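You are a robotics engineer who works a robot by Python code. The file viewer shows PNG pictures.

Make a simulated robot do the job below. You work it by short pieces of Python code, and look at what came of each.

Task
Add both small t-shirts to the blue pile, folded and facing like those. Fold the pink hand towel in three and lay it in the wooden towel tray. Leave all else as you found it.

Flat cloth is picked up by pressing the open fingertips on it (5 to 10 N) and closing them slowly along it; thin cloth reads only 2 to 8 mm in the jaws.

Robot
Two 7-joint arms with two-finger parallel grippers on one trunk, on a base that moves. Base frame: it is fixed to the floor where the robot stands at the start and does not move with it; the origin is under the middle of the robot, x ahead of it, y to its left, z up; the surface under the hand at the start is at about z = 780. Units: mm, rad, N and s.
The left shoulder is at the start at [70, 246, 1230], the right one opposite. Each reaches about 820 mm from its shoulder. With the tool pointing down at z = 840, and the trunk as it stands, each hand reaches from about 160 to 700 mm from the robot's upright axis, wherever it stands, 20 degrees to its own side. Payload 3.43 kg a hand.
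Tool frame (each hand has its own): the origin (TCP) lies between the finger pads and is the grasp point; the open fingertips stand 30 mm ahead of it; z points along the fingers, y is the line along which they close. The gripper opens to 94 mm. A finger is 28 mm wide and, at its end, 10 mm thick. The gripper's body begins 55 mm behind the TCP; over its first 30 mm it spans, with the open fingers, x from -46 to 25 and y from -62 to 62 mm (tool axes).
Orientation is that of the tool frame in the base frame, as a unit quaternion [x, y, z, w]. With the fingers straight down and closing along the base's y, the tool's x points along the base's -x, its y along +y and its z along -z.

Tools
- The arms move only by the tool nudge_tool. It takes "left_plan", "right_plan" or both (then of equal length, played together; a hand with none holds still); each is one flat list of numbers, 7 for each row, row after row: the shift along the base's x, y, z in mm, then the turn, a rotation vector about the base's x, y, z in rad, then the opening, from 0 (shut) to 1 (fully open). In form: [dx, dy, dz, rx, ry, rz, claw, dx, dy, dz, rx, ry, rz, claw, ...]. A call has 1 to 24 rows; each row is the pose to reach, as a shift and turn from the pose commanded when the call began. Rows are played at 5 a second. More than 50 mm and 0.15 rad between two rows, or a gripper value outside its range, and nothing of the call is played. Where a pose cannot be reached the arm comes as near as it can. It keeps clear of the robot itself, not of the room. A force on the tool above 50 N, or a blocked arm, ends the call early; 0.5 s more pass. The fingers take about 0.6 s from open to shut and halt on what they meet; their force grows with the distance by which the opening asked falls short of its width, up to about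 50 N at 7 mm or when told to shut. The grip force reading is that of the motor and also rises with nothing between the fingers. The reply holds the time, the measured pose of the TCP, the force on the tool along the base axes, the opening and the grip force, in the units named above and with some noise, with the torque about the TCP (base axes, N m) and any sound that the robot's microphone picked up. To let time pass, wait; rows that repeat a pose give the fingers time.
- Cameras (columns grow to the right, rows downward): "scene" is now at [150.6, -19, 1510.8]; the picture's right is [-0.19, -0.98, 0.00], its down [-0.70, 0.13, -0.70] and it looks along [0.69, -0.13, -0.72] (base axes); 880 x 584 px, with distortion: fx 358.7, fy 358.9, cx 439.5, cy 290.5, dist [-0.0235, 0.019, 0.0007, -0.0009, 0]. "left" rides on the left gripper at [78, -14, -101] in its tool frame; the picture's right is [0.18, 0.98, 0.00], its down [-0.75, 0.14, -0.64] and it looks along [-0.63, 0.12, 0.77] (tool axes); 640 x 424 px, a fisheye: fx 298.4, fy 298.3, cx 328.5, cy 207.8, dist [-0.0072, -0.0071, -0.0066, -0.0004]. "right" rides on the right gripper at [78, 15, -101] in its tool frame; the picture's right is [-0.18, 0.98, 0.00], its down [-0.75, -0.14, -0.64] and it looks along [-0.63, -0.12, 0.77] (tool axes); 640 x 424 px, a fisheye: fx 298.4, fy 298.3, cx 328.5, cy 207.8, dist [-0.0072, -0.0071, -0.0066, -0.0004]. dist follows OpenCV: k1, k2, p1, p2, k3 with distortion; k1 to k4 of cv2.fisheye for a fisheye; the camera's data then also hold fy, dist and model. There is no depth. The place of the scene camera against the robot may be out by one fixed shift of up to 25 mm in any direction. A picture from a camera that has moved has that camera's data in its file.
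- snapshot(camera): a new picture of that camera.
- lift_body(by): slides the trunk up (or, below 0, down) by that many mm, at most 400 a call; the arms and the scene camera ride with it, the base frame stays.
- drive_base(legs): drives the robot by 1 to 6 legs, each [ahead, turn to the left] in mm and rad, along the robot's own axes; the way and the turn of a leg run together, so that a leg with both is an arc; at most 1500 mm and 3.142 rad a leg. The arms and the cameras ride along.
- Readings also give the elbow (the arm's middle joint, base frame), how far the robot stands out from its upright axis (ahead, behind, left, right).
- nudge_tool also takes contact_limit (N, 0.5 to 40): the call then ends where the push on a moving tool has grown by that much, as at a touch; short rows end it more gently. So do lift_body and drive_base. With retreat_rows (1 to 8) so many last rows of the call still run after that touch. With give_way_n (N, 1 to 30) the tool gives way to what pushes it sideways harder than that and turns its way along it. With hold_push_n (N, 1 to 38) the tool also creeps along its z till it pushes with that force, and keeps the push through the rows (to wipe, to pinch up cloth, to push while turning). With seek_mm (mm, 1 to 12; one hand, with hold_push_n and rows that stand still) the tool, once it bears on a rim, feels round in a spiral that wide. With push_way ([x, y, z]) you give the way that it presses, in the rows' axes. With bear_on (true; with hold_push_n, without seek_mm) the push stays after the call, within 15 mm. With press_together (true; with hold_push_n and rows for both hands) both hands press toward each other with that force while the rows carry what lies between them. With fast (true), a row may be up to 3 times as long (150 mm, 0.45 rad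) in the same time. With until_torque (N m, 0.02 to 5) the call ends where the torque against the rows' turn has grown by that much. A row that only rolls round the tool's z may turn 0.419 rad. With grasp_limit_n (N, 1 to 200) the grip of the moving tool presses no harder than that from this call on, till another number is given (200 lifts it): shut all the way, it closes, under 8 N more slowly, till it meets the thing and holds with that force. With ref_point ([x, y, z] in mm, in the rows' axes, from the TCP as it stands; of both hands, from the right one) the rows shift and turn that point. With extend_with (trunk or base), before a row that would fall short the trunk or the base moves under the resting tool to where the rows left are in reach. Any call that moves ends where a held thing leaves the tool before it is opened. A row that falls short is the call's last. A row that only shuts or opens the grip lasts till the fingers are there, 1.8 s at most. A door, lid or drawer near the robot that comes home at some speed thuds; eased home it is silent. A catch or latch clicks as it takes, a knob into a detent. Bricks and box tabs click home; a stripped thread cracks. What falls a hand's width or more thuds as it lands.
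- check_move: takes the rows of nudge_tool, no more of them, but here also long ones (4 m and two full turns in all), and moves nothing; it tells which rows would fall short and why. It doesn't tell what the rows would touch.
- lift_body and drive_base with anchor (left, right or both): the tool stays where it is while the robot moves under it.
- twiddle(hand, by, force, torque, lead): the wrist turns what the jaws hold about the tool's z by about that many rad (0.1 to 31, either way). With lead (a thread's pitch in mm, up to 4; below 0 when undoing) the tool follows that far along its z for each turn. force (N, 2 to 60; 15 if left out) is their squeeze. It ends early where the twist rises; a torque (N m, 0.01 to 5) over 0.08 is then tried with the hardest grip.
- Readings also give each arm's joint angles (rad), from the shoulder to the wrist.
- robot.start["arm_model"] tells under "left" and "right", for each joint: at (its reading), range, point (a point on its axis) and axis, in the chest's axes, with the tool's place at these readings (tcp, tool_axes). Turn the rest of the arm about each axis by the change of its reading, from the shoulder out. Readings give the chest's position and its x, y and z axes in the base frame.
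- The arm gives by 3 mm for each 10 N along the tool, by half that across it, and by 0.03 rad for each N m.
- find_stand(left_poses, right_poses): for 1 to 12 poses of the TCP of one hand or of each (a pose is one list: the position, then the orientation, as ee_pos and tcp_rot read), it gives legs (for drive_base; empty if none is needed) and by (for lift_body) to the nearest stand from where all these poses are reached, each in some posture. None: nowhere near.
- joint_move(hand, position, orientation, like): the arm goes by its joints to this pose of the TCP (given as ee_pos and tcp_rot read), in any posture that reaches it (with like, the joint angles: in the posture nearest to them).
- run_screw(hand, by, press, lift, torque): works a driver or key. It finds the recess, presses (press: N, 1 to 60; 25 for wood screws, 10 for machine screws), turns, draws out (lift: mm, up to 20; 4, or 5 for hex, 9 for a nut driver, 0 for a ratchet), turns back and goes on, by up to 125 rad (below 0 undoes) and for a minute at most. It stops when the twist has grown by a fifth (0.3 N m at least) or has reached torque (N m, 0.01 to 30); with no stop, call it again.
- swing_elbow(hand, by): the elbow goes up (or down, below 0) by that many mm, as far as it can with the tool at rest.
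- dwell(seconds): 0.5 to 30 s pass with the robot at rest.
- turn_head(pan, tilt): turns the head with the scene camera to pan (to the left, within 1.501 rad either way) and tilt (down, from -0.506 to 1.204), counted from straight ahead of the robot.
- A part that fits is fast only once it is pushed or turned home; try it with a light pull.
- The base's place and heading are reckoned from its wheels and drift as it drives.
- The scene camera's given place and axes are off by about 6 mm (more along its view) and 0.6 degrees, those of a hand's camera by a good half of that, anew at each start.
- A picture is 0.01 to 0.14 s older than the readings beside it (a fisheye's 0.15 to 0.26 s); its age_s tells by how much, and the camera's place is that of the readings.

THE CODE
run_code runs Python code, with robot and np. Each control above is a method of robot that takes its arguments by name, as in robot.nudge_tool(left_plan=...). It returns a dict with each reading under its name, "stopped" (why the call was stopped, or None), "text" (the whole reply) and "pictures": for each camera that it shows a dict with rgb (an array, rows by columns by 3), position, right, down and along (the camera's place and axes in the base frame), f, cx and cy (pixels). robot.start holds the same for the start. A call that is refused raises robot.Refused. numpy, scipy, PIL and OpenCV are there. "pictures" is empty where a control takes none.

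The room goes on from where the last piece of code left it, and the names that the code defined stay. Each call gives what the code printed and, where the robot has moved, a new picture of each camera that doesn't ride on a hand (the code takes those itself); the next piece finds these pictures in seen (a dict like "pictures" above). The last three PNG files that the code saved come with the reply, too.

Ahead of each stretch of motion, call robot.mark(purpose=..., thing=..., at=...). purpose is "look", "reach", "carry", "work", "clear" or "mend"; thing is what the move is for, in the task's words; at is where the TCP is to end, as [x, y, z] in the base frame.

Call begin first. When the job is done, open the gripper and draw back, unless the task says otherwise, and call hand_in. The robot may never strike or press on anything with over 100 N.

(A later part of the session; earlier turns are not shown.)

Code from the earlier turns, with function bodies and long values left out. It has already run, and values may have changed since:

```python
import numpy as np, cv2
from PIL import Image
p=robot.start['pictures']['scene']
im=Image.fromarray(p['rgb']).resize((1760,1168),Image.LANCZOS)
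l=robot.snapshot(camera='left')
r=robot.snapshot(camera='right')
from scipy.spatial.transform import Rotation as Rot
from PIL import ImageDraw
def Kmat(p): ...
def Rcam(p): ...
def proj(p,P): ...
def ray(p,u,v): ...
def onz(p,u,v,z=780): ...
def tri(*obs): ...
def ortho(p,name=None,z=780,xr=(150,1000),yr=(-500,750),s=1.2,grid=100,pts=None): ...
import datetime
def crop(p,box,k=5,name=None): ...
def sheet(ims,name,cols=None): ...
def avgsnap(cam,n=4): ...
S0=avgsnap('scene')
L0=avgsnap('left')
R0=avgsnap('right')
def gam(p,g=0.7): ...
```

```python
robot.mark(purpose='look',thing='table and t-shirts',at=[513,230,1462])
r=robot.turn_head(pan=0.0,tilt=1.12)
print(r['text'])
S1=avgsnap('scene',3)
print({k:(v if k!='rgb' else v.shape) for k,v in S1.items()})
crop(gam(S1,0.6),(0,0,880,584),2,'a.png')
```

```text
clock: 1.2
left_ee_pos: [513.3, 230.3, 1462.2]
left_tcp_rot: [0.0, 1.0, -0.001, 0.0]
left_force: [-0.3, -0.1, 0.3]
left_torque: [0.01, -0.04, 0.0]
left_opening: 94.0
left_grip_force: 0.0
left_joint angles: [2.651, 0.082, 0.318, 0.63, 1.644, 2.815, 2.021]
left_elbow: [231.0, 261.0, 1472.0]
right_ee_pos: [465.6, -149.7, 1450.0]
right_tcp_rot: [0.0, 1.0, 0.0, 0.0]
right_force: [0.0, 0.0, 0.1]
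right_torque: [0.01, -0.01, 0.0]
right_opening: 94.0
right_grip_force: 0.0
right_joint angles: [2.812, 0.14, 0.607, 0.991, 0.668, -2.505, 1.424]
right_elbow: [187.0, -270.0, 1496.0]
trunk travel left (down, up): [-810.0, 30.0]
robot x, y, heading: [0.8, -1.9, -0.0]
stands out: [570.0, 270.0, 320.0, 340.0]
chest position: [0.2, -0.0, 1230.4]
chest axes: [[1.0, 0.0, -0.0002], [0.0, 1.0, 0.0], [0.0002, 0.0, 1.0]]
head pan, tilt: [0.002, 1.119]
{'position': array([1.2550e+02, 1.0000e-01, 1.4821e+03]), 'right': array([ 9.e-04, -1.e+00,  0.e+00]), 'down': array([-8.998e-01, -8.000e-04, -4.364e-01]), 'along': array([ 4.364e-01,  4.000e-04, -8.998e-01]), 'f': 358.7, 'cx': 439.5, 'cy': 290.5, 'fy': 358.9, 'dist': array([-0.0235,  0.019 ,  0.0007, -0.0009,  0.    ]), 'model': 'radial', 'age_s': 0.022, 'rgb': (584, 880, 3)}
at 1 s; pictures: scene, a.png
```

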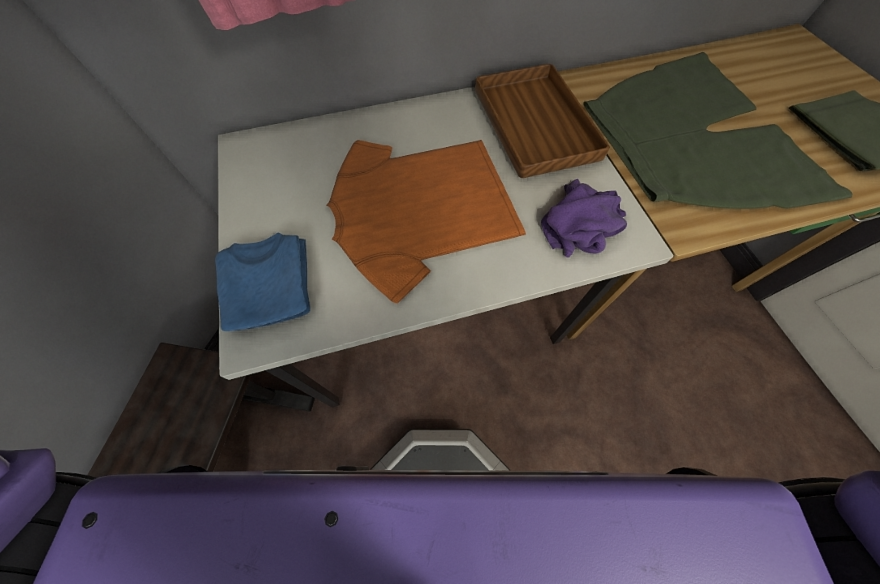

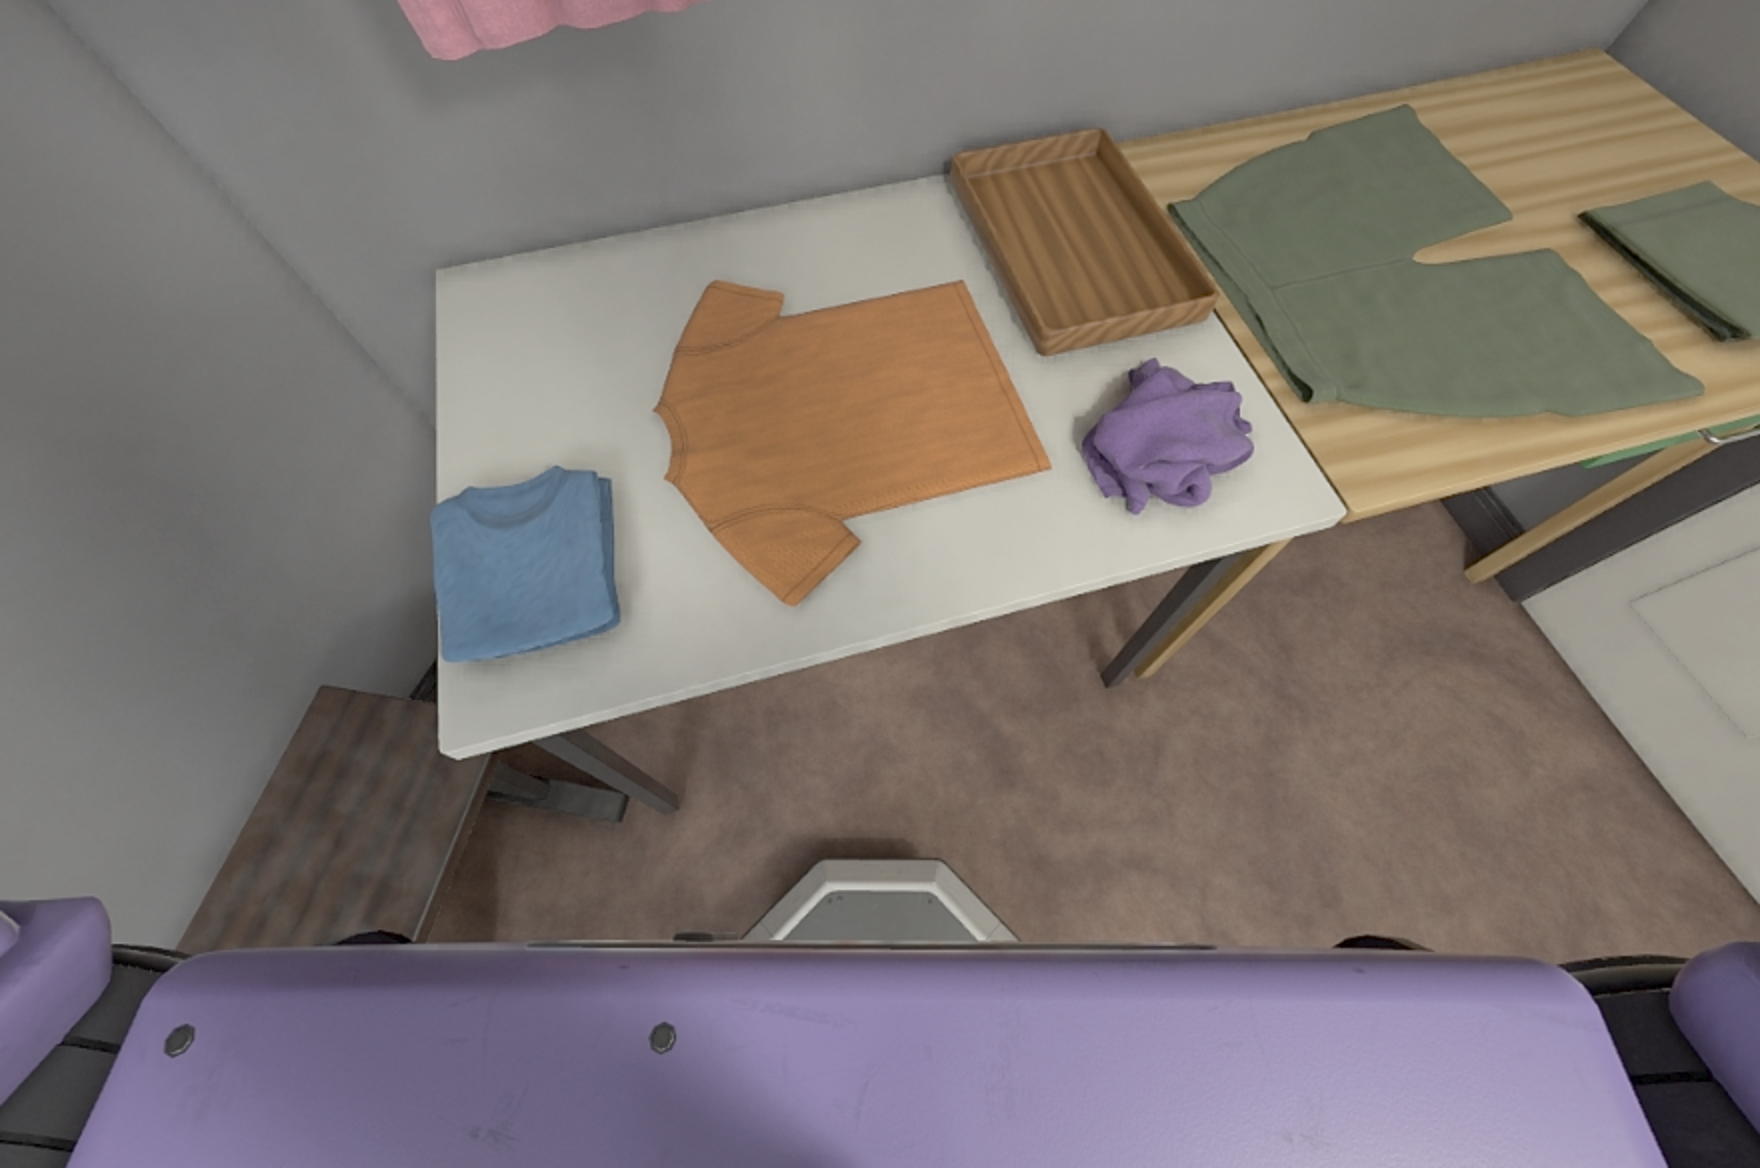

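```python
from scipy.optimize import least_squares
def adj(p,dp=(0,0,0),rv=(0,0,0)):
    q=dict(p);Rm=Rot.from_rotvec(rv).as_matrix()
    q['position']=np.asarray(p['position'],float)+np.asarray(dp)
    # rv in camera axes
    C=Rm@Rcam(p); q['right'],q['down'],q['along']=C; return q
# pixel coords in 2x pictures
def h(u,v): return ((u+.5)/2-.5,(v+.5)/2-.5)
obs={'hemN':dict(S0=h(955,713),S1=h(1050,467),L0=h(337,124),R0=h(636,195)),
'hemF':dict(S0=h(845,549),S1=h(963,281),R0=h(731,374)),
'slN':dict(S0=h(712,910),S1=h(793,606),L0=h(560,3),R0=h(843,36)),
'slN2':dict(S0=h(778,823),S1=h(860,543),L0=h(494,57),R0=h(795,98)),
'slF':dict(S0=h(607,577),S1=h(714,280),L0=h(609,347)),
'slF2':dict(S0=h(678,583),S1=h(784,293),L0=h(545,320)),
'colF':dict(S0=h(548,715),S1=h(653,409),L0=h(668,217),R0=h(972,214)),
'colN':dict(S0=h(563,787),S1=h(665,478),L0=h(662,143),R0=h(958,150)),
'tFL':dict(S0=h(318,604),S1=h(436,269),R0=h(1109,334)),
'tNR':dict(S0=h(1235,709),S1=h(1346,512),L0=h(170,98),R0=h(393,211)),
'tNL':dict(S1=h(440,752)),
}
names=list(obs)
cams0=dict(S0=S0,S1=S1,L0=L0,R0=R0)
def unpack(x):
    c=dict(S0=adj(S0,x[0:3],x[3:6]),S1=adj(S1,x[0:3],x[3:6]),L0=adj(L0,x[6:9],x[9:12]),R0=adj(R0,x[12:15],x[15:18]))
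    return c,x[18],x[19:].reshape(-1,2)
def res(x):
    c,z,P=unpack(x);r=[]
    for n,pt in zip(names,P):
        for k,uv in obs[n].items(): r+=list((proj(c[k],[pt[0],pt[1],z+(0 if n[0]=='t' else 2)])[0]-uv)/0.6)
    r+=list(x[0:3]/13)+list(x[3:6]/0.007)+list(x[6:9]/2.5)+list(x[9:12]/0.004)+list(x[12:15]/2.5)+list(x[15:18]/0.004)+[(z-780)/15]
    return np.array(r)
x0=np.r_[np.zeros(18),775,np.array([onz(S1,*obs[n]['S1'])[:2] for n in names]).ravel()]
s=least_squares(res,x0,x_scale='jac');c,z,P=unpack(s.x)
print(s.cost,s.x[:19].round(4))
PT=dict(zip(names,P))
e=PT['tNR']-PT['tNL'];TH=np.arctan2(e[0],-e[1]);e2=PT['tFL']-PT['tNL'];print(np.degrees(TH),np.degrees(np.arctan2(e2[1],e2[0])))
def toT(p):
    p=np.asarray(p,float);o=p.copy();o[...,0]=p[...,0]*np.cos(TH)+p[...,1]*np.sin(TH);o[...,1]=-p[...,0]*np.sin(TH)+p[...,1]*np.cos(TH);return o
def toB(p):
    p=np.asarray(p,float);o=p.copy();o[...,0]=p[...,0]*np.cos(TH)-p[...,1]*np.sin(TH);o[...,1]=p[...,0]*np.sin(TH)+p[...,1]*np.cos(TH);return o
for n in names: print(n,PT[n].round(),toT(PT[n]).round())
CS=(s.x[0:3].copy(),s.x[3:6].copy());ZT=z
print('legs',toT(onz(c['S1'],*h(675,810),0)).round(),toT(onz(c['S1'],*h(1108,685),0)).round(),toT(onz(c['S1'],*h(625,820),0)).round())
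print('base front',onz(c['S1'],*h(820,860),200).round(),onz(c['S1'],*h(745,938),200).round())
for nm,o in dict(pileFR=dict(S0=h(488,793),S1=h(596,471),R0=(470+(945-700)/7,520/7)),pilecolR=dict(S0=h(444,793),S1=h(556,466),L0=(340+250/7,583/7),R0=(470+330/7,540/7)),pilecolL=dict(S0=h(337,834),S1=h(468,488),L0=(340+525/7,575/7),R0=(470+512/7,480/7)),
   railL=dict(S0=(20+125/5,10+415/5),R0=h(1247,541)),towelBL=dict(S0=(20+720/5,10+1030/5),S1=h(437,58),L0=h(765,478),R0=h(1140,420))).items():
    X,e=tri(*[(c[k],*uv) for k,uv in o.items()]);print(nm,toT(X).round(),e)
```

```text
12.343215804134756 [ 8.14200e+00  5.85000e-02  5.49540e+00 -7.30000e-03 -1.20000e-03
  5.00000e-04  2.91600e-01 -1.08210e+00 -3.03500e-01  1.50000e-03
 -4.00000e-04  1.10000e-03 -5.92700e-01  1.07990e+00  3.11900e-01
 -2.60000e-03 -5.10000e-03 -8.00000e-04  7.72381e+02]
15.897350540132303 15.828839459726712
hemN [ 639. -206.] [ 558. -373.]
hemF [ 958. -117.] [ 889. -375.]
slN [455.  95.] [464. -34.]
slN2 [535.  22.] [ 521. -126.]
slF [960. 234.] [988. -38.]
slF2 [930. 131.] [ 931. -129.]
colF [728. 286.] [778.  75.]
colN [624. 257.] [670.  76.]
tFL [985. 633.] [1121.  339.]
tNR [ 579. -552.] [ 405. -689.]
tNL [297. 438.] [405. 340.]
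legs [456. 294.   0.] [ 460. -647.    0.] [464. 393.   0.]
base front [247.  99. 200.] [129. 215. 200.]
pileFR [681. 147. 802.] [np.float64(0.6), np.float64(0.2), np.float64(0.6)]
pilecolR [706. 191. 797.] [np.float64(0.3), np.float64(0.6), np.float64(0.4), np.float64(0.1)]
pilecolL [705. 296. 795.] [np.float64(1.0), np.float64(1.2), np.float64(0.6), np.float64(0.7)]
railL [ 977.  212. 1330.] [np.float64(0.5), np.float64(0.2)]
towelBL [ 966.  165. 1099.] [np.float64(0.1), np.float64(1.0), np.float64(0.6), np.float64(0.4)]
at 1 s; pictures: none, as the robot has not moved
```

```python
from scipy.optimize import fsolve
def arcend(legs,x=0.8,y=-1.9,h=0.):
    for d,t in legs:
        ch=d*np.sinc(t/2/np.pi); x+=ch*np.cos(h+t/2);y+=ch*np.sin(h+t/2);h+=t
    return x,y,h
g=toB([238,-150.])
f=lambda q:np.array(arcend([(q[0],-q[1]),(q[0],q[1]+TH)])[:2])-g
q=fsolve(f,[140,0.6]);print(q,g)
legs=[[float(q[0]),float(-q[1])],[float(q[0]),float(q[1]+TH)]]
robot.mark(purpose='reach',thing='orange t-shirt',at=[float(v) for v in toB([750,80,1460.])])
r=robot.drive_base(legs=legs);print(r['text'])
```

```text
[144.62154186   0.69576878] [269.98465836 -79.07138704]
clock: 6.5
left_ee_pos: [711.6, 272.9, 1461.8]
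left_tcp_rot: [-0.127, 0.992, -0.001, 0.0]
left_force: [0.2, 1.3, 0.2]
left_torque: [-0.19, 0.02, 0.01]
left_opening: 94.0
left_grip_force: 0.1
left_joint angles: [2.649, 0.08, 0.316, 0.625, 1.641, 2.82, 2.014]
left_elbow: [431.0, 230.0, 1472.0]
right_ee_pos: [760.8, -106.7, 1449.8]
right_tcp_rot: [-0.127, 0.992, -0.001, 0.0]
right_force: [0.5, -0.2, -0.1]
right_torque: [0.0, 0.07, 0.01]
right_opening: 94.0
right_grip_force: 0.1
right_joint angles: [2.812, 0.138, 0.604, 0.991, 0.67, -2.503, 1.422]
right_elbow: [521.0, -294.0, 1496.0]
trunk travel left (down, up): [-810.0, 30.0]
robot x, y, heading: [271.0, -80.6, 0.256]
stands out: [570.0, 270.0, 320.0, 340.0]
chest position: [272.6, -79.5, 1230.3]
chest axes: [[0.9677, 0.2521, -0.0006], [-0.2521, 0.9677, -0.0004], [0.0005, 0.0005, 1.0]]
head pan, tilt: [0.002, 1.119]
at 6 s; pictures: scene
```

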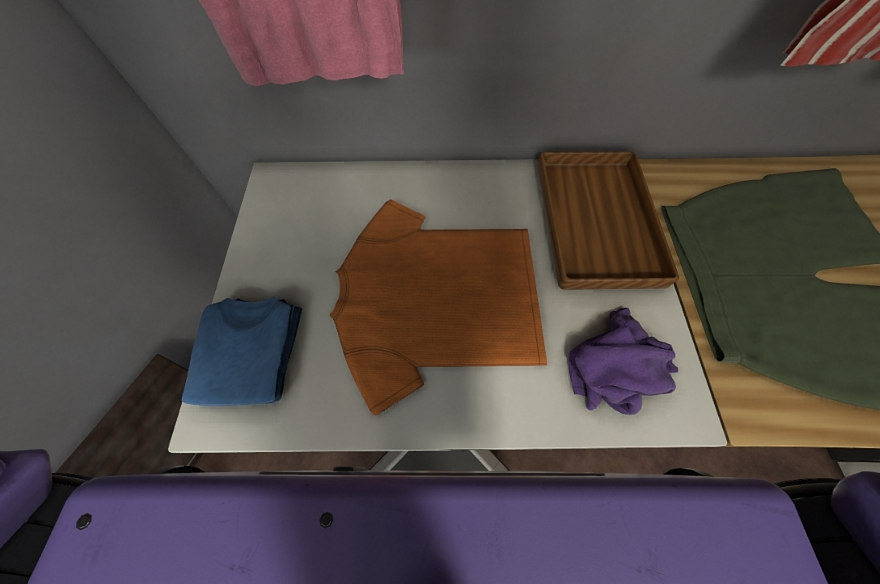

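```python
ST=r
def heading(): return ST['robot x, y, heading'][2]
def fixS(p):
    hh=heading();d=Rot.from_rotvec([0,0,hh]).apply(CS[0]);return adj(p,d,CS[1])
def scene(n=3): return fixS(avgsnap('scene',n))
def orthoT(p,name=None,z=None,ur=(380,1130),vr=(-720,380),s=1.4,grid=100,pts=None,g=0.75):
    z=ZT+2 if z is None else z
    W=int((vr[1]-vr[0])*s);H=int((ur[1]-ur[0])*s)
    vv=vr[1]-(np.arange(W)+.5)/s; uu=ur[1]-(np.arange(H)+.5)/s
    V,U=np.meshgrid(vv,uu); P=toB(np.stack([U,V,np.full_like(U,z)],-1).reshape(-1,3))
    uv=proj(p,P).astype(np.float32).reshape(H,W,2)
    img=cv2.remap(gam(p,g)['rgb'],uv[...,0],uv[...,1],cv2.INTER_CUBIC)
    im=Image.fromarray(img);d=ImageDraw.Draw(im,'RGBA')
    if grid:
        for x in range(int(np.ceil(ur[0]/grid))*grid,int(ur[1])+1,grid):
            d.line([(0,(ur[1]-x)*s),(W,(ur[1]-x)*s)],fill=(255,255,0,55));d.text((2,(ur[1]-x)*s),str(x),fill=(255,255,0,255),font_size=14)
        for y in range(int(np.ceil(vr[0]/grid))*grid,int(vr[1])+1,grid):
            d.line([((vr[1]-y)*s,0),((vr[1]-y)*s,H)],fill=(255,255,0,55));d.text(((vr[1]-y)*s+2,2),str(y),fill=(255,255,0,255),font_size=14)
    if pts is not None:
        for q in pts:
            a,b=(vr[1]-q[1])*s,(ur[1]-q[0])*s; d.ellipse([a-3,b-3,a+3,b+3],outline=(0,255,0,255))
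    if name: im.save(name)
    return im
S2=scene();L2=avgsnap('left');R2=avgsnap('right')
orthoT(S2,'a.png');orthoT(L2,'b.png');orthoT(R2,'c.png')
```

```text
at 6 s; pictures: a.png, b.png, c.png
```

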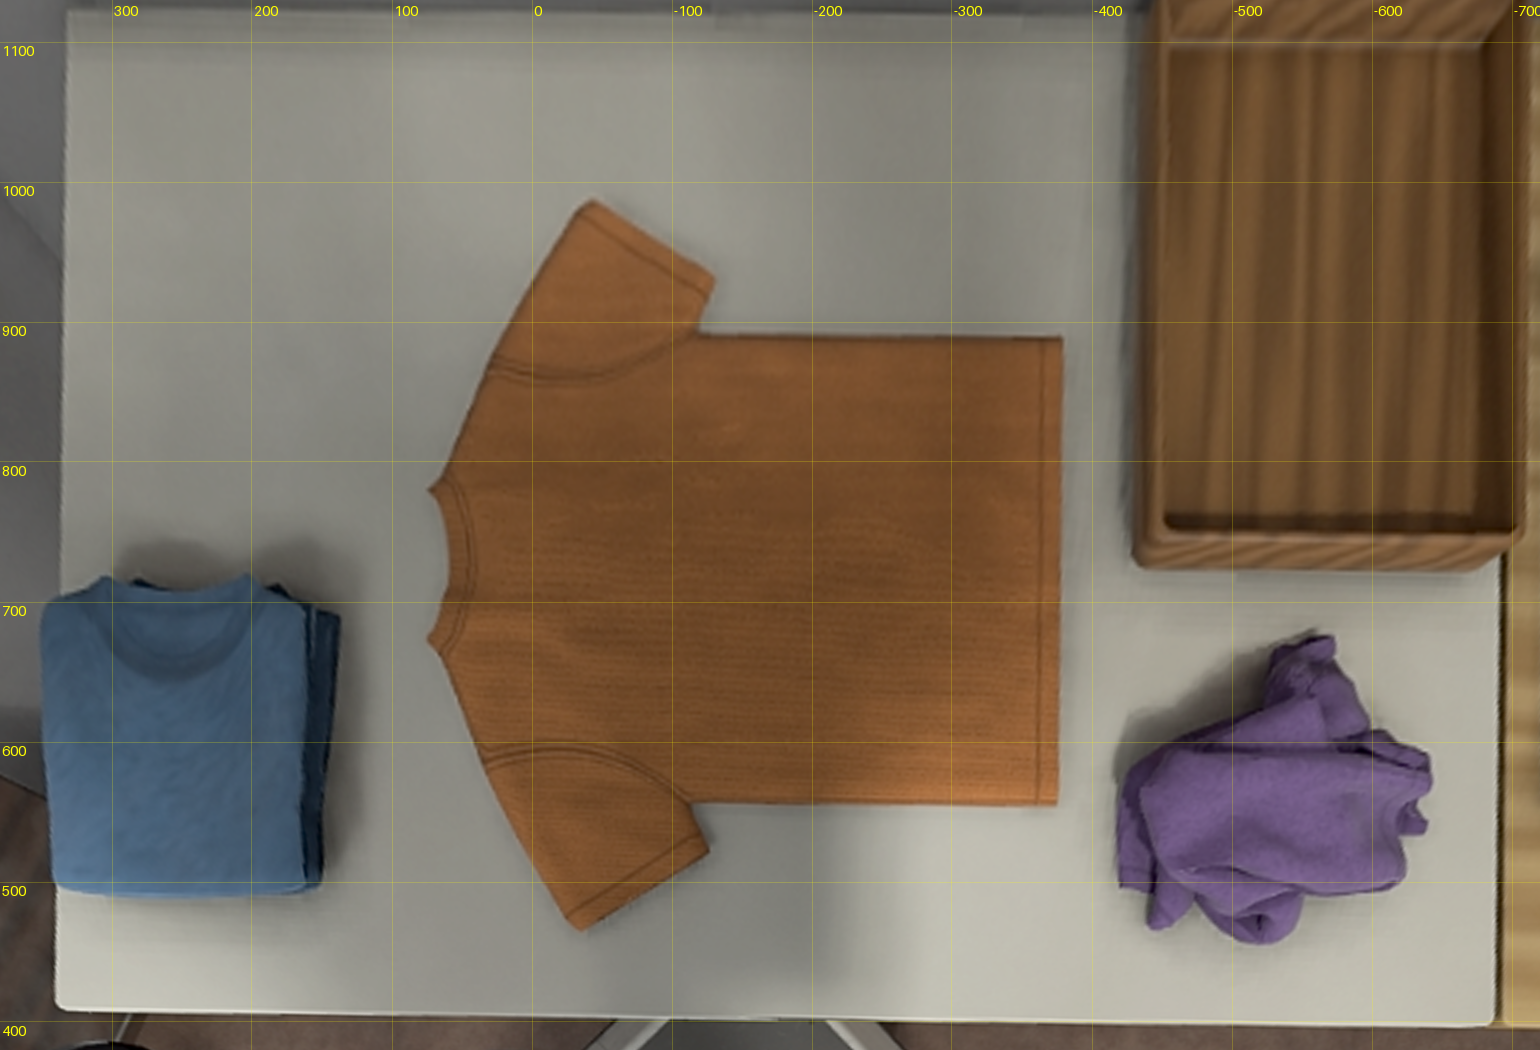

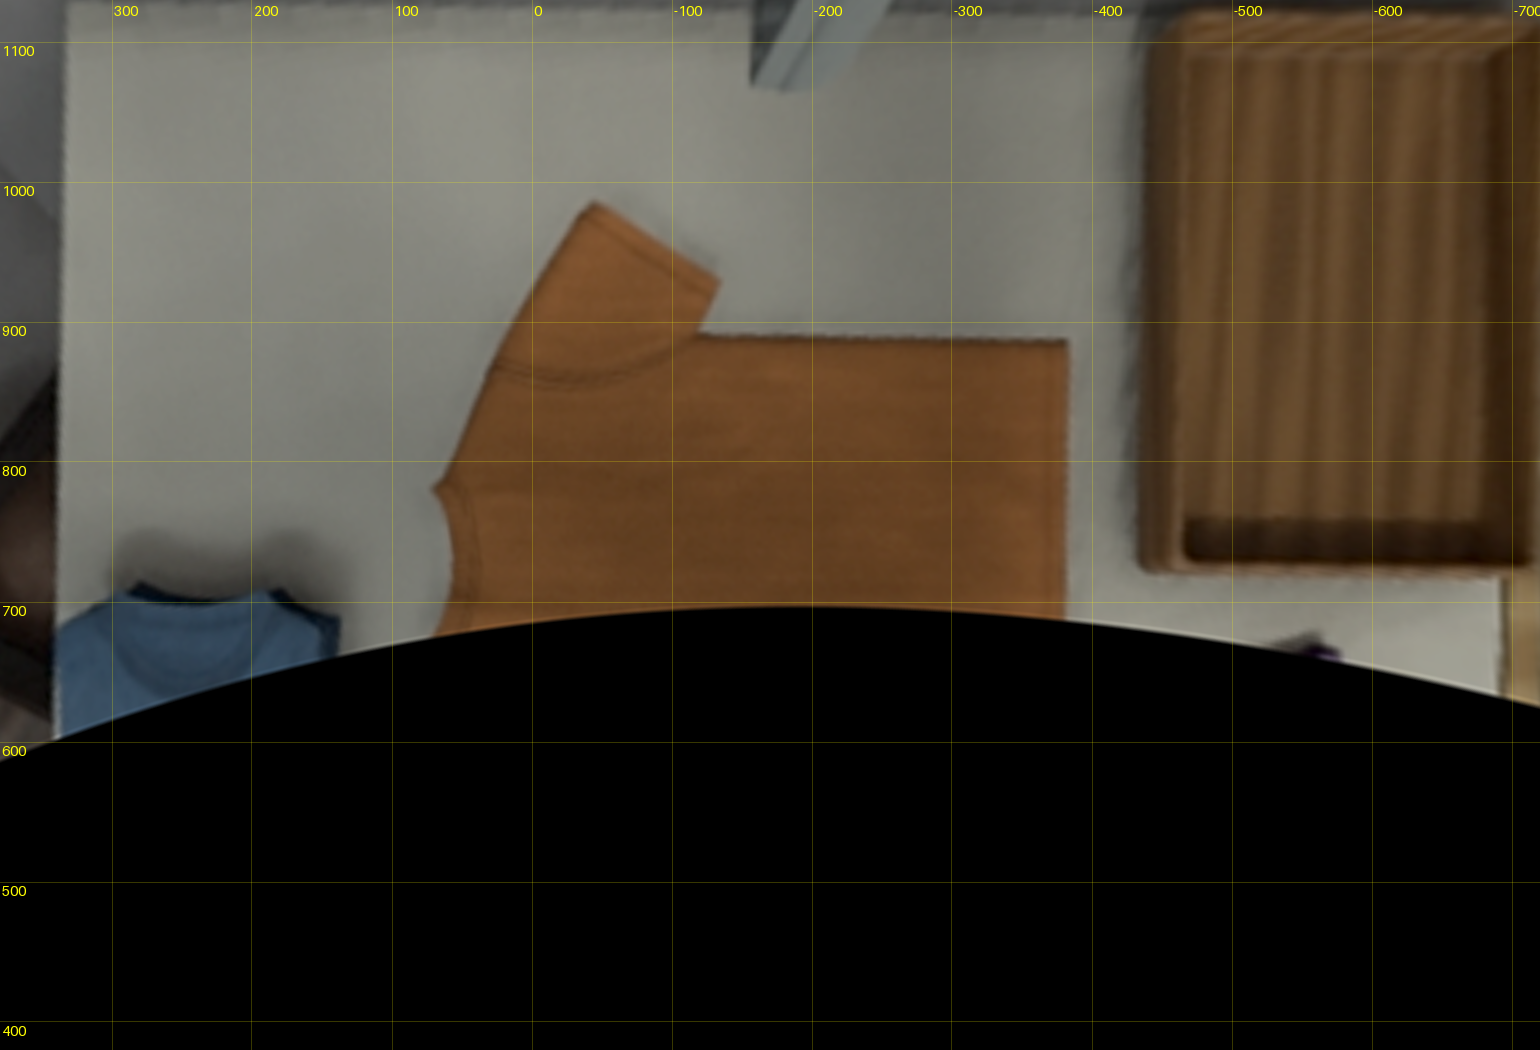

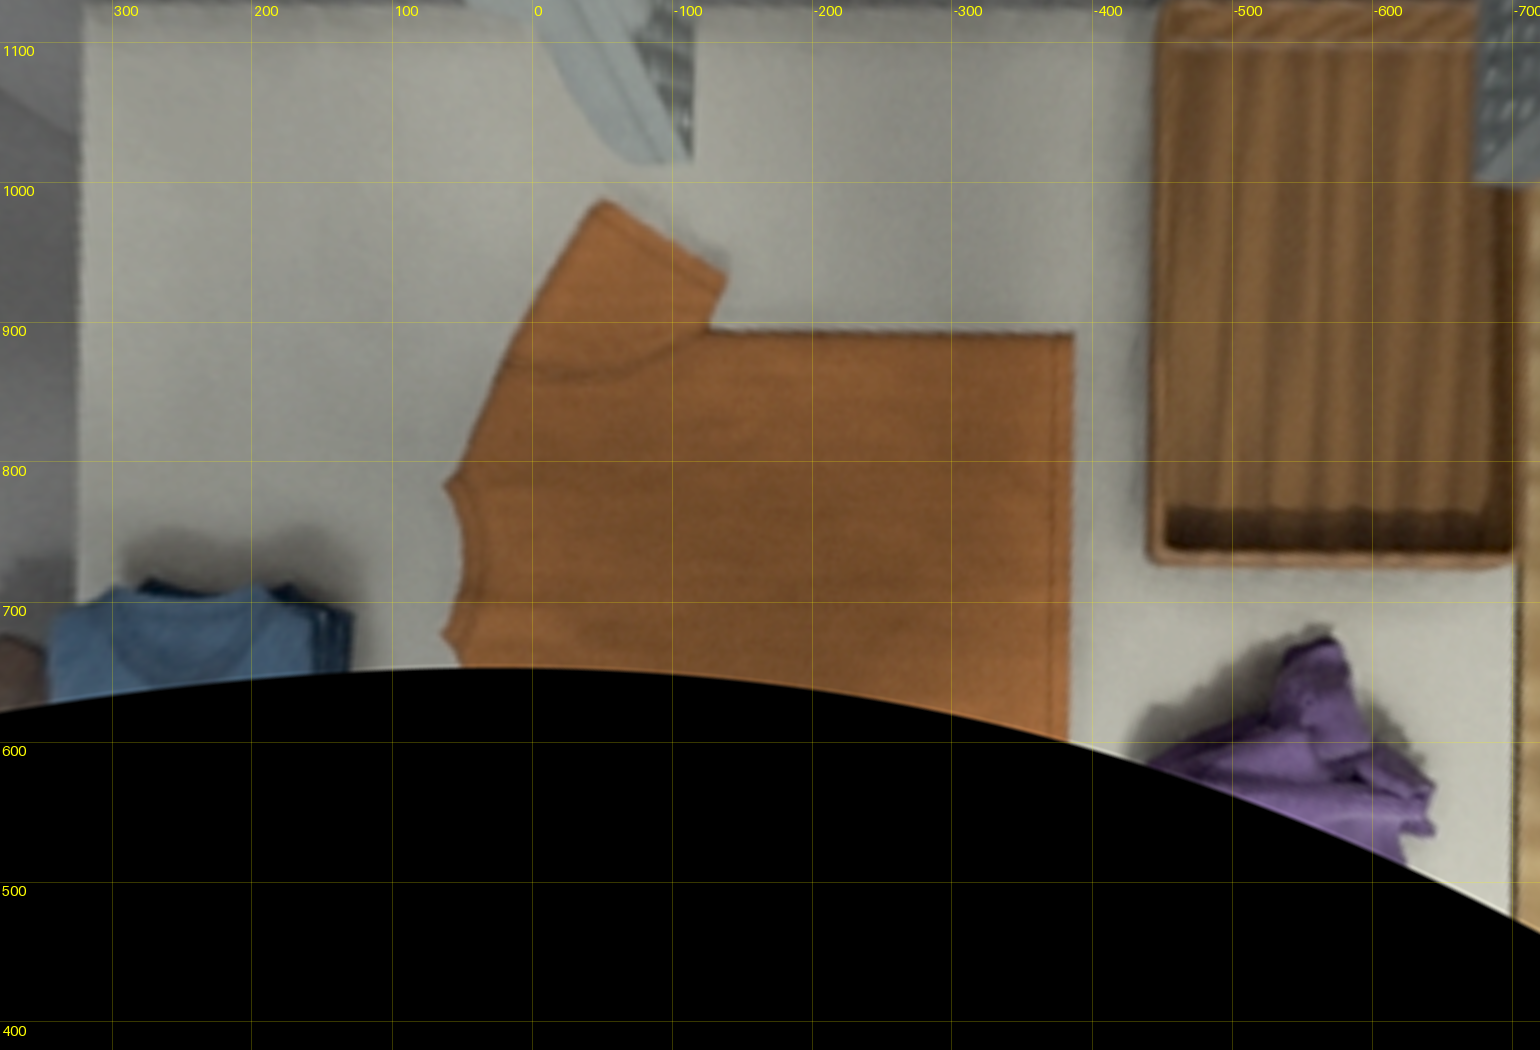

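```python
from scipy.spatial.transform import Slerp
from scipy.interpolate import PchipInterpolator
R00=Rot.from_quat([0,1,0,0])
def ori(yaw=0,lu=0,lv=0):
    """table-frame tool orientation: yaw (deg) about vertical, then lean: fingertips toward +u by lu, toward +v by lv (deg)"""
    return Rot.from_rotvec(np.radians([lv,-lu,0]))*Rot.from_rotvec([0,0,np.radians(yaw)])*R00
def RT(): return Rot.from_rotvec([0,0,TH])
def cur(hd):
    return toT(np.array(ST[hd+'_ee_pos'],float)),RT().inv()*Rot.from_quat(ST[hd+'_tcp_rot'])
CL={'left':1.0,'right':1.0}
def tip(p,R): return np.asarray(p,float)-R.apply([0,0,30.])   # TCP for a fingertip point
def tipof(hd):
    p,R=cur(hd);return p+R.apply([0,0,30.])
def build(wl=None,wr=None,step=40,rstep=0.13,n=None,smooth=True):
    """waypoints (pos,Rot,claw) in table frame, same count for both hands -> dense lists"""
    W={k:w for k,w in (('left',wl),('right',wr)) if w}
    m=len(next(iter(W.values())))
    full={k:[(*cur(k),CL[k])]+[(np.asarray(a,float),b,c) for a,b,c in w] for k,w in W.items()}
    steps=np.broadcast_to(step,(m,))
    seg=[]
    for i in range(m):
        c=1
        for k,w in full.items():
            c=max(c,np.linalg.norm(w[i+1][0]-w[i][0])/steps[i],(w[i+1][1]*w[i][1].inv()).magnitude()/rstep)
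        seg.append(int(np.ceil(c-1e-6)) if n is None or n[i] is None else n[i])
    while True:
        t=np.r_[0,np.cumsum(seg)];tt=np.arange(1,t[-1]+1);out={};ok=True
        for k,w in full.items():
            P=np.array([a[0] for a in w])
            Pi=PchipInterpolator(t,P)(tt) if smooth and m>1 else np.stack([np.interp(tt,t,P[:,j]) for j in range(3)],1)
            Ri=Slerp(t,Rot.concatenate([a[1] for a in w]))(tt);Ci=np.interp(tt,t,[a[2] for a in w])
            out[k]=[(Pi[j],Ri[j],float(Ci[j])) for j in range(len(tt))]
            dd=np.linalg.norm(np.diff(np.vstack([P[:1],Pi]),axis=0),axis=1)
            if dd.max()>48: ok=False;seg[np.searchsorted(t,np.argmax(dd)+1)-1]+=1;break
        if ok: return out
def rows(hd,lst):
    p0,R0_=cur(hd);o=[]
    for p,R,c in lst:
        o+=list(toB(p-p0))+list(RT().apply((R*R0_.inv()).as_rotvec()))+[min(1,max(0,c))]
    return [float(round(v,4)) for v in o]
def show(r=None):
    r=r or ST
    for k in('left','right'):
        p,R=cur(k);print(k,'tcp',p.round(1),'tip',tipof(k).round(1),'z',R.apply([0,0,1]).round(2),'F',toT(np.array(r[k+'_force'],float)).round(1),'open',r[k+'_opening'],'grip',r[k+'_grip_force'],'elb',toT(np.array(r[k+'_elbow'],float)).round(),'q',np.round(r[k+'_joint angles'],2))
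    print('t',r['clock'],'stopped',r['stopped'],'chest z',r['chest position'][2])
    ex=[l for l in r['text'].split('\n') if not any(l.startswith(a) for a in('clock','left_','right_','trunk travel','robot x','stands out','chest','head pan'))]
    if ex: print(ex)
def play(D,verbose=True,**kw):
    global ST
    N=len(next(iter(D.values())));nc=int(np.ceil(N/24));sz=int(np.ceil(N/nc))
    for i in range(0,N,sz):
        a={k+'_plan':rows(k,v[i:i+sz]) for k,v in D.items()}
        r=robot.nudge_tool(**a,**kw);ST=r
        for k,v in D.items(): CL[k]=v[min(i+sz,N)-1][2]
        err=max(np.linalg.norm(cur(k)[0]-v[min(i+sz,N)-1][0]) for k,v in D.items())
        if r['stopped'] or (err>15 and 'hold_push_n' not in kw): print('HALT',r['stopped'],err);break
    if verbose: show()
    return r
def go(wl=None,wr=None,step=40,n=None,smooth=True,verbose=True,rstep=0.13,**kw): return play(build(wl,wr,step,rstep,n,smooth),verbose,**kw)
def chk(wl=None,wr=None):
    a={k+'_plan':rows(k,[(np.asarray(p,float),R,c) for p,R,c in w]) for k,w in (('left',wl),('right',wr)) if w}
    print(robot.check_move(**a)['text'])
def mark(purpose,thing,at): robot.mark(purpose=purpose,thing=thing,at=[float(round(v)) for v in toB(np.asarray(at,float))])
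show()
for ll,lr in((25,0),(30,10),(35,15)):
    Rl=ori(0,ll);Rr=ori(0,lr)
    chk([(tip([830,0,1000],Rl),Rl,.5),(tip([950,-60,774],Rl),Rl,.5)],[(tip([800,-330,1000],Rr),Rr,.5),(tip([875,-345,774],Rr),Rr,.5)])
```

```text
left tcp [ 759.1   67.5 1461.8] tip [ 759.1   67.5 1431.8] z [-0. -0. -1.] F [0.5 1.2 0.2] open 94.0 grip 0.1 elb [ 478.  103. 1472.] q [2.65 0.08 0.32 0.62 1.64 2.82 2.01]
right tcp [ 702.5 -311.  1449.8] tip [ 702.5 -311.1 1419.8] z [-0. -0. -1.] F [ 0.4 -0.3 -0.1] open 94.0 grip 0.1 elb [ 421. -425. 1496.] q [ 2.81  0.14  0.6   0.99  0.67 -2.5   1.42]
t 6.5 stopped None chest z 1230.3
left hand would fall short: row 1, 2 (row 1: joint 5, 7 at its end (1 is at the shoulder); short by 172.0 mm and 0.175 rad; another posture of the arm reaches the last pose; with extend_with the robot looks for a place from which the rows are in reach)
left hand would fall short: row 1, 2 (row 1: joint 5, 7 at its end (1 is at the shoulder); short by 187.0 mm and 0.227 rad; another posture of the arm reaches the last pose; with extend_with the robot looks for a place from which the rows are in reach)
left hand would fall short: row 1, 2 (row 1: joint 5, 7 at its end (1 is at the shoulder); short by 204.0 mm and 0.297 rad; another posture of the arm reaches the last pose; with extend_with the robot looks for a place from which the rows are in reach)
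at 6 s; pictures: scene
```

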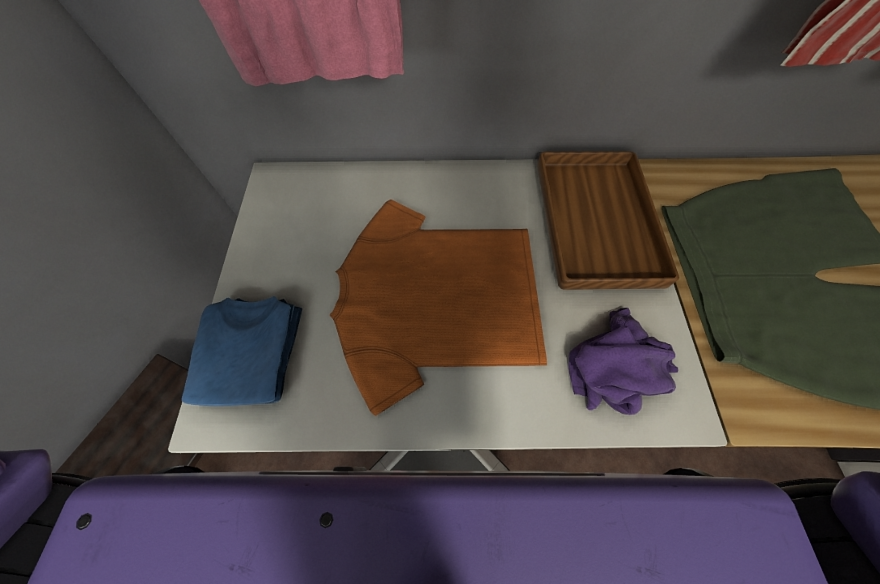

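```python
AM=robot.start['arm_model']
def rotm(a,t):
    a=a/np.linalg.norm(a);K=np.array([[0,-a[2],a[1]],[a[2],0,-a[0]],[-a[1],a[0],0]]);return np.eye(3)+np.sin(t)*K+(1-np.cos(t))*K@K
def fk(hd,q,jac=False):
    m=AM[hd];Rm=np.eye(3);t=np.zeros(3);pts=[];axs=[]
    for i in range(7):
        a=np.array(m['axis'][i]);p=np.array(m['point'][i]);pts.append(Rm@p+t);axs.append(Rm@a)
        Q=rotm(a,q[i]-m['at'][i]);t=t+Rm@(p-Q@p);Rm=Rm@Q
    tcp=Rm@np.array(m['tcp'])+t;T=Rm@np.array(m['tool_axes']).T
    if jac: return tcp,T,np.array(pts),np.array([np.r_[np.cross(a,tcp-p),a*200] for a,p in zip(axs,pts)]).T
    return tcp,T,np.array(pts)
def chest(dz=0,dh=0,duv=(0,0)):
    c=toT(np.array(ST['chest position'],float))+[duv[0],duv[1],dz];return c,rotm(np.array([0,0,1.]),heading()-TH+np.radians(dh))
def ik(hd,p,R,q0,ch=None,it=60,center=0.05):
    c,C=ch or chest();pt=C.T@(np.asarray(p)-c);Rt=C.T@R.as_matrix();rg=np.array(AM[hd]['range']);q=np.array(q0,float)
    for k in range(it):
        tcp,T,pts,J=fk(hd,q,True);e=np.r_[pt-tcp,200*Rot.from_matrix(Rt@T.T).as_rotvec()]
        Ji=J.T@np.linalg.inv(J@J.T+np.eye(6)*100);dq=Ji@e
        if k<it-10:
            x=(q-rg.mean(1))/(rg[:,1]-rg[:,0])*2;dq+=(np.eye(7)-Ji@J)@(-center*4*x**5)
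        dq*=min(1,0.3/max(np.abs(dq).max(),1e-9));q=np.clip(q+dq,rg[:,0],rg[:,1])
    tcp,T,pts=fk(hd,q);err=np.linalg.norm(np.r_[pt-tcp,200*Rot.from_matrix(Rt@T.T).as_rotvec()])
    return q,err,C@pts[3]+c
for hd in('left','right'):
    tcp,T,pts=fk(hd,ST[hd+'_joint angles']);c,C=chest();print((C@tcp+c).round(1),cur(hd)[0].round(1))
seeds={}
for hd in('left','right'):
    for b in(1,-1):
        best=[]
        rng=np.random.default_rng(0)
        for k in range(12):
            q0=[0.5,0.5,0,1.2,rng.uniform(-2.5,2.5),b*1.5,rng.uniform(-2.5,2.5)]
            q,e,el=ik(hd,[700,-30 if hd=='left' else -330,850],ori(),q0,chest(-60))
            if e<2 and q[5]*b>0: best.append((np.abs(q[4])+np.abs(q[6]),q,el))
        best.sort(key=lambda a:a[0]);seeds[hd,b]=best[0][1];print(hd,b,best[0][1].round(2),best[0][2].round())
```

```text
[ 758.7   67.9 1462.1] [ 759.1   67.5 1461.8]
[ 702.3 -311.  1450.3] [ 702.5 -311.  1449.8]
left 1 [ 1.91  0.5   0.8   1.85  1.44  1.08 -2.24] [ 574.  210. 1238.]
left -1 [ 2.26 -0.1   0.26  1.85 -0.2  -0.51  0.7 ] [ 554.   52. 1331.]
right 1 [ 0.5   0.53  2.48  1.86 -0.18  2.43  2.95] [ 446. -533.  954.]
right -1 [ 2.27 -0.09  0.16  1.86 -0.05 -0.48  0.43] [ 544. -374. 1334.]
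at 6 s; pictures: none, as the robot has not moved
```

```python
def ik_el(hd,p,R,q0,elb,ch):
    c,C=ch;pt=C.T@(np.asarray(p)-c);Rt=C.T@R.as_matrix();rg=np.array(AM[hd]['range'])
    def f(q):
        tcp,T,pts=fk(hd,q);return np.r_[pt-tcp,200*Rot.from_matrix(Rt@T.T).as_rotvec(),0.2*(pts[3]-C.T@(elb-c))]
    s=least_squares(f,q0);return s.x,np.linalg.norm(s.fun[:6])
def swivel(hd,p,R,ch,sw):
    c,C=ch;sh=C@np.array([69.8,246.3*(1 if hd=='left' else -1),0])+c;w=np.asarray(p)-R.apply([0,0,190.]);d=np.linalg.norm(w-sh);a=(w-sh)/d
    l1,l2=291,336;x=(d*d+l1*l1-l2*l2)/2/d;rr=np.sqrt(max(l1*l1-x*x,0))
    dn=np.array([0,0,-1.]);dn=dn-a*(a@dn);dn/=np.linalg.norm(dn);out=np.cross(a,dn)*(1 if hd=='left' else -1)
    return sh+a*x+rr*(dn*np.cos(np.radians(sw))+out*np.sin(np.radians(sw))),d
wrap=lambda a:(a+np.pi)%(2*np.pi)-np.pi
for hd,p in(('left',[700,-30,810]),('right',[700,-330,810])):
    for b in(1,-1):
        q=np.array([0.5,0.5,0,1.2,0,b*1.7,0])
        for sw in(20,50,80,110,140):
            el,d=swivel(hd,p,ori(),chest(-60),sw);q,e=ik_el(hd,p,ori(),q,el,chest(-60));print(hd,b,sw,el.round(),wrap(q).round(2),round(e,1))
```

```text
left 1 20 [425. 138. 905.] [ 0.3   0.21  2.65  1.79 -1.79 -2.53  1.59] 0.0
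left 1 50 [479. 221. 966.] [ 0.59  0.55  2.24  1.79 -1.59 -2.16  1.66] 0.0
left 1 80 [ 532.  255. 1062.] [ 1.09  0.71  1.65  1.79 -1.46 -1.7   1.64] 0.0
left 1 110 [ 572.  231. 1168.] [ 1.62  0.6   1.02  1.79 -1.31 -1.24  1.56] 0.0
left 1 140 [ 587.  157. 1255.] [ 1.96  0.3   0.57  1.79 -1.04 -0.79  1.36] 0.0
left -1 20 [425. 138. 905.] [ 0.3   0.21  2.65  1.79 -1.79 -2.53  1.59] 0.0
left -1 50 [479. 221. 966.] [ 0.59  0.55  2.24  1.79 -1.59 -2.16  1.66] 0.0
left -1 80 [ 532.  255. 1062.] [ 1.09  0.71  1.65  1.79 -1.46 -1.7   1.64] 0.0
left -1 110 [ 572.  231. 1168.] [ 1.62  0.6   1.02  1.79 -1.31 -1.24  1.56] 0.0
left -1 140 [ 587.  157. 1255.] [ 1.96  0.3   0.57  1.79 -1.04 -0.79  1.36] 0.0
right 1 20 [ 405. -459.  904.] [ 0.27  0.24  2.75  1.8  -1.79 -2.53  1.45] 0.0
right 1 50 [ 447. -548.  965.] [ 0.54  0.6   2.34  1.8  -1.59 -2.16  1.53] 0.0
right 1 80 [ 496. -590. 1062.] [ 1.05  0.8   1.71  1.8  -1.46 -1.7   1.51] 0.0
right 1 110 [ 539. -572. 1168.] [ 1.63  0.7   1.01  1.8  -1.31 -1.24  1.43] 0.0
right 1 140 [ 564. -500. 1256.] [ 1.98  0.39  0.53  1.8  -1.05 -0.78  1.23] 0.0
right -1 20 [ 405. -459.  904.] [ 0.27  0.24  2.75  1.8  -1.79 -2.53  1.45] 0.0
right -1 50 [ 447. -548.  965.] [ 0.54  0.6   2.34  1.8  -1.59 -2.16  1.53] 0.0
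right -1 80 [ 496. -590. 1062.] [ 1.05  0.8   1.71  1.8  -1.46 -1.7   1.51] 0.0
right -1 110 [ 539. -572. 1168.] [ 1.63  0.7   1.01  1.8  -1.31 -1.24  1.43] 0.0
right -1 140 [ 564. -500. 1256.] [ 1.98  0.39  0.53  1.8  -1.05 -0.78  1.23] 0.0
at 6 s; pictures: none, as the robot has not moved
```

```python
def post(hd,p,R,sw,b,ch=None,q0=None):
    ch=ch or chest();q=np.array([1.0,0.6,1.7,1.6,b*1.5,b*1.7,-b*1.5]) if q0 is None else q0
    el,d=swivel(hd,p,R,ch,sw);q,e=ik_el(hd,p,R,q,el,ch);return q,e,el,d
def jpath(hd,q1,ch=None,n=11):
    c,C=ch or chest();q0=np.array(ST[hd+'_joint angles'])
    for s in np.linspace(0,1,n):
        tcp,T,pts=fk(hd,q0+(q1-q0)*s);print(round(s,2),(C@tcp+c).round(),(C@T[:,2]).round(2),'wrist',(C@pts[5]+c).round(),'elb',(C@pts[3]+c).round())
ch=chest(-70)
for nm,hd,pt,R in(('Lgrasp','left',[950,-60,774],ori(0,22)),('Lpre','left',[880,-45,880],ori(0,22)),('Lend','left',[690,-60,785],ori(0,40)),('Rgrasp','right',[875,-345,774],ori(0,0)),('Rend','right',[760,-345,785],ori(0,40)),('Lnear','left',[500,-60,774],ori(0,0)),('Lnearend','left',[760,-60,790],ori(0,-40)),('Rnearend','right',[690,-345,790],ori(0,-40))):
    q,e,el,d=post(hd,tip(pt,R),R,70,1 if hd=='left' else -1,ch);print(nm,q.round(2),round(e,1),el.round(),round(d))
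Rl=ori(0,22);pl=tip([840,-40,900],Rl)
ql,e,el,d=post('left',pl,Rl,70,1,ch);jpath('left',ql,ch)
```

```text
Lgrasp [ 1.14  0.16  1.84  0.76 -1.89  5.   -5.24] 0.0 [ 583.  105. 1047.] 601
Lpre [ 1.17  0.49  1.91  1.45 -1.72  4.57 -4.85] 0.0 [ 569.  200. 1064.] 507
Lend [ 0.86  0.76  1.56  2.17 -0.36  1.71 -2.09] 0.0 [ 495.  267. 1010.] 347
Rgrasp [ 1.15  0.31  1.9   0.82 -1.47 -1.72  0.98] 0.0 [ 567. -465. 1052.] 596
Rend [ 0.62  0.91  1.97  2.04 -2.49 -1.35  1.58] 0.0 [ 425. -614. 1006.] 380
Lnear [ 0.95  0.79  1.48  2.37  0.3   1.85 -2.08] 0.0 [ 501.  274. 1028.] 292
Lnearend [ 1.2  -0.13  1.96  0.19 -0.86  3.79 -4.96] 8.7 [ 588.   22. 1066.] 638
Rnearend [ 1.02  0.44  1.91  1.08 -0.55 -2.65  1.73] 0.0 [ 542. -501. 1025.] 566
0.0 [ 759.   68. 1392.] [ 0. -0. -1.] wrist [ 758.   68. 1582.] elb [ 477.  104. 1402.]
0.1 [ 776.   65. 1308.] [-0.23  0.08 -0.97] wrist [ 819.   51. 1492.] elb [ 510.  114. 1376.]
0.2 [ 782.   58. 1230.] [-0.38  0.16 -0.91] wrist [ 855.   28. 1403.] elb [ 538.  124. 1346.]
0.3 [ 782.   48. 1160.] [-0.46  0.24 -0.85] wrist [ 869.    2. 1322.] elb [ 561.  134. 1312.]
0.4 [ 777.   35. 1096.] [-0.47  0.3  -0.83] wrist [ 867.  -22. 1253.] elb [ 577.  145. 1276.]
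0.5 [ 772.   21. 1039.] [-0.43  0.34 -0.84] wrist [ 854.  -44. 1198.] elb [ 588.  157. 1239.]
0.6 [770.   4. 992.] [-0.34  0.33 -0.88] wrist [ 835.  -59. 1159.] elb [ 593.  170. 1202.]
0.7 [774. -13. 955.] [-0.21  0.28 -0.94] wrist [ 814.  -67. 1132.] elb [ 592.  183. 1164.]
0.8 [785. -29. 930.] [-0.05  0.19 -0.98] wrist [ 794.  -66. 1116.] elb [ 586.  197. 1129.]
0.9 [804. -40. 921.] [ 0.15  0.09 -0.98] wrist [ 775.  -57. 1108.] elb [ 574.  211. 1095.]
1.0 [829. -40. 928.] [ 0.37 -0.   -0.93] wrist [ 758.  -40. 1104.] elb [ 556.  226. 1065.]
at 6 s; pictures: none, as the robot has not moved
```

```python
def post(hd,p,R,sw,b,ch=None):
    ch=ch or chest();el,d=swivel(hd,p,R,ch,sw);c,C=ch;pt=C.T@(np.asarray(p)-c);Rt=C.T@R.as_matrix()
    def f(q):
        tcp,T,pts=fk(hd,q);return np.r_[pt-tcp,200*Rot.from_matrix(Rt@T.T).as_rotvec(),0.2*(pts[3]-C.T@(el-c))]
    lo=np.array([-1.15,-0.4,-2.56,0.035,-9,0.01 if b>0 else -3.13,-9]);hi=np.array([2.96,2.56,2.56,2.51,9,3.13 if b>0 else -0.01,9]);best=None
    for q5,q7 in((0.3,-2),(-1.5,1.5),(2,0),(-2.5,-1)):
        s=least_squares(f,[1,0.6,1.7,1.6,q5,b*1.7,q7],bounds=(lo,hi))
        if best is None or s.cost<best.cost: best=s
        if np.linalg.norm(s.fun[:6])<0.5: break
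    q=best.x.copy();q[4]=wrap(q[4]);q[6]=wrap(q[6]);return q,np.linalg.norm(best.fun[:6]),el,d
T=[('grasp','left',[950,-60,774],ori(0,22)),('end','left',[690,-60,785],ori(0,40)),('near','left',[500,-60,774],ori(0,0)),('nearend','left',[760,-60,790],ori(0,-30)),
('half-90','left',[795,35,780],ori(-90)),('halfend-90','left',[795,-355,790],ori(-90,0,30)),('half+90','left',[795,-355,780],ori(90)),('halfend+90','left',[795,35,790],ori(90,0,-35)),('pile0','left',[680,300,830],ori(0,-20)),
('grasp','right',[875,-345,774],ori(0,0)),('end','right',[760,-345,785],ori(0,40)),('near','right',[570,-345,774],ori()),('nearend','right',[690,-345,790],ori(0,-40)),
('half-90','right',[650,35,780],ori(-90)),('halfend-90','right',[650,-355,790],ori(-90,0,30)),('half+90','right',[650,-355,780],ori(90)),('halfend+90','right',[650,35,790],ori(90,0,-35))]
for nm,hd,pt,R in T:
    o=''
    for b in(1,-1):
        q,e,el,d=post(hd,tip(pt,R),R,75,b,ch);o+=f' b{b} {q[4:].round(2)} e{e:.0f}'
    print(hd,nm,q[:4].round(2),round(d),o)
```

```text
left grasp [1.18 0.17 1.75 0.76] 601  b1 [ 0.62  1.26 -2.78] e0 b-1 [-1.83 -1.25  1.06] e0
left end [0.97 0.75 1.45 2.16] 347  b1 [-0.32  1.69 -2.02] e0 b-1 [-2.43 -1.69  2.16] e0
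left near [1.07 0.78 1.37 2.37] 292  b1 [ 0.38  1.77 -2.  ] e0 b-1 [-1.67 -1.77  2.24] e0
left nearend [1.19 0.16 1.75 0.75] 603  b1 [0.7  2.27 2.94] e0 b-1 [-0.8  -2.27  1.44] e0
left half-90 [1.04 0.66 1.86 1.44] 509  b1 [0.62 1.78 1.78] e0 b-1 [-1.42 -1.78 -0.26] e0
left halfend-90 [ 1.23 -0.4   1.57  0.68] 758  b1 [0.43 1.82 2.1 ] e111 b-1 [-1.56 -1.82  0.11] e111
left half+90 [ 1.24 -0.4   1.56  0.54] 676  b1 [ 0.87  1.46 -1.  ] e44 b-1 [-1.43 -1.46  2.98] e44
left halfend+90 [0.86 0.84 2.06 1.38] 520  b1 [ 1.33  1.39 -1.65] e0 b-1 [-1.02 -1.39  2.28] e0
left pile0 [0.63 1.12 2.46 1.48] 501  b1 [0.38 2.4  2.46] e0 b-1 [-0.94 -2.4   1.14] e0
right grasp [1.18 0.32 1.81 0.82] 596  b1 [0.72 1.68 3.1 ] e0 b-1 [-1.41 -1.68  0.98] e0
right end [0.75 0.94 1.84 2.04] 380  b1 [-0.08  1.33 -2.24] e0 b-1 [-2.48 -1.33  1.64] e0
right near [0.72 1.06 1.86 2.28] 318  b1 [ 0.42  1.78 -2.53] e0 b-1 [-1.61 -1.78  1.72] e0
right nearend [1.07 0.45 1.81 1.08] 566  b1 [0.54 2.55 2.75] e0 b-1 [-0.55 -2.55  1.65] e0
right half-90 [ 1.17 -0.34  1.51  0.99] 577  b1 [ 0.69  1.72 -0.75] e0 b-1 [-1.4  -1.72 -2.84] e0
right halfend-90 [0.38 1.1  2.39 1.98] 395  b1 [ 1.1   1.37 -1.41] e0 b-1 [-1.27 -1.37  2.51] e0
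right half+90 [0.83 0.95 1.91 2.02] 383  b1 [0.51 1.81 2.  ] e0 b-1 [-1.5  -1.81 -0.  ] e0
right halfend+90 [ 1.08 -0.4   1.58  0.99] 685  b1 [0.12 2.28 2.1 ] e82 b-1 [-1.37 -2.28  0.61] e82
at 6 s; pictures: none, as the robot has not moved
```

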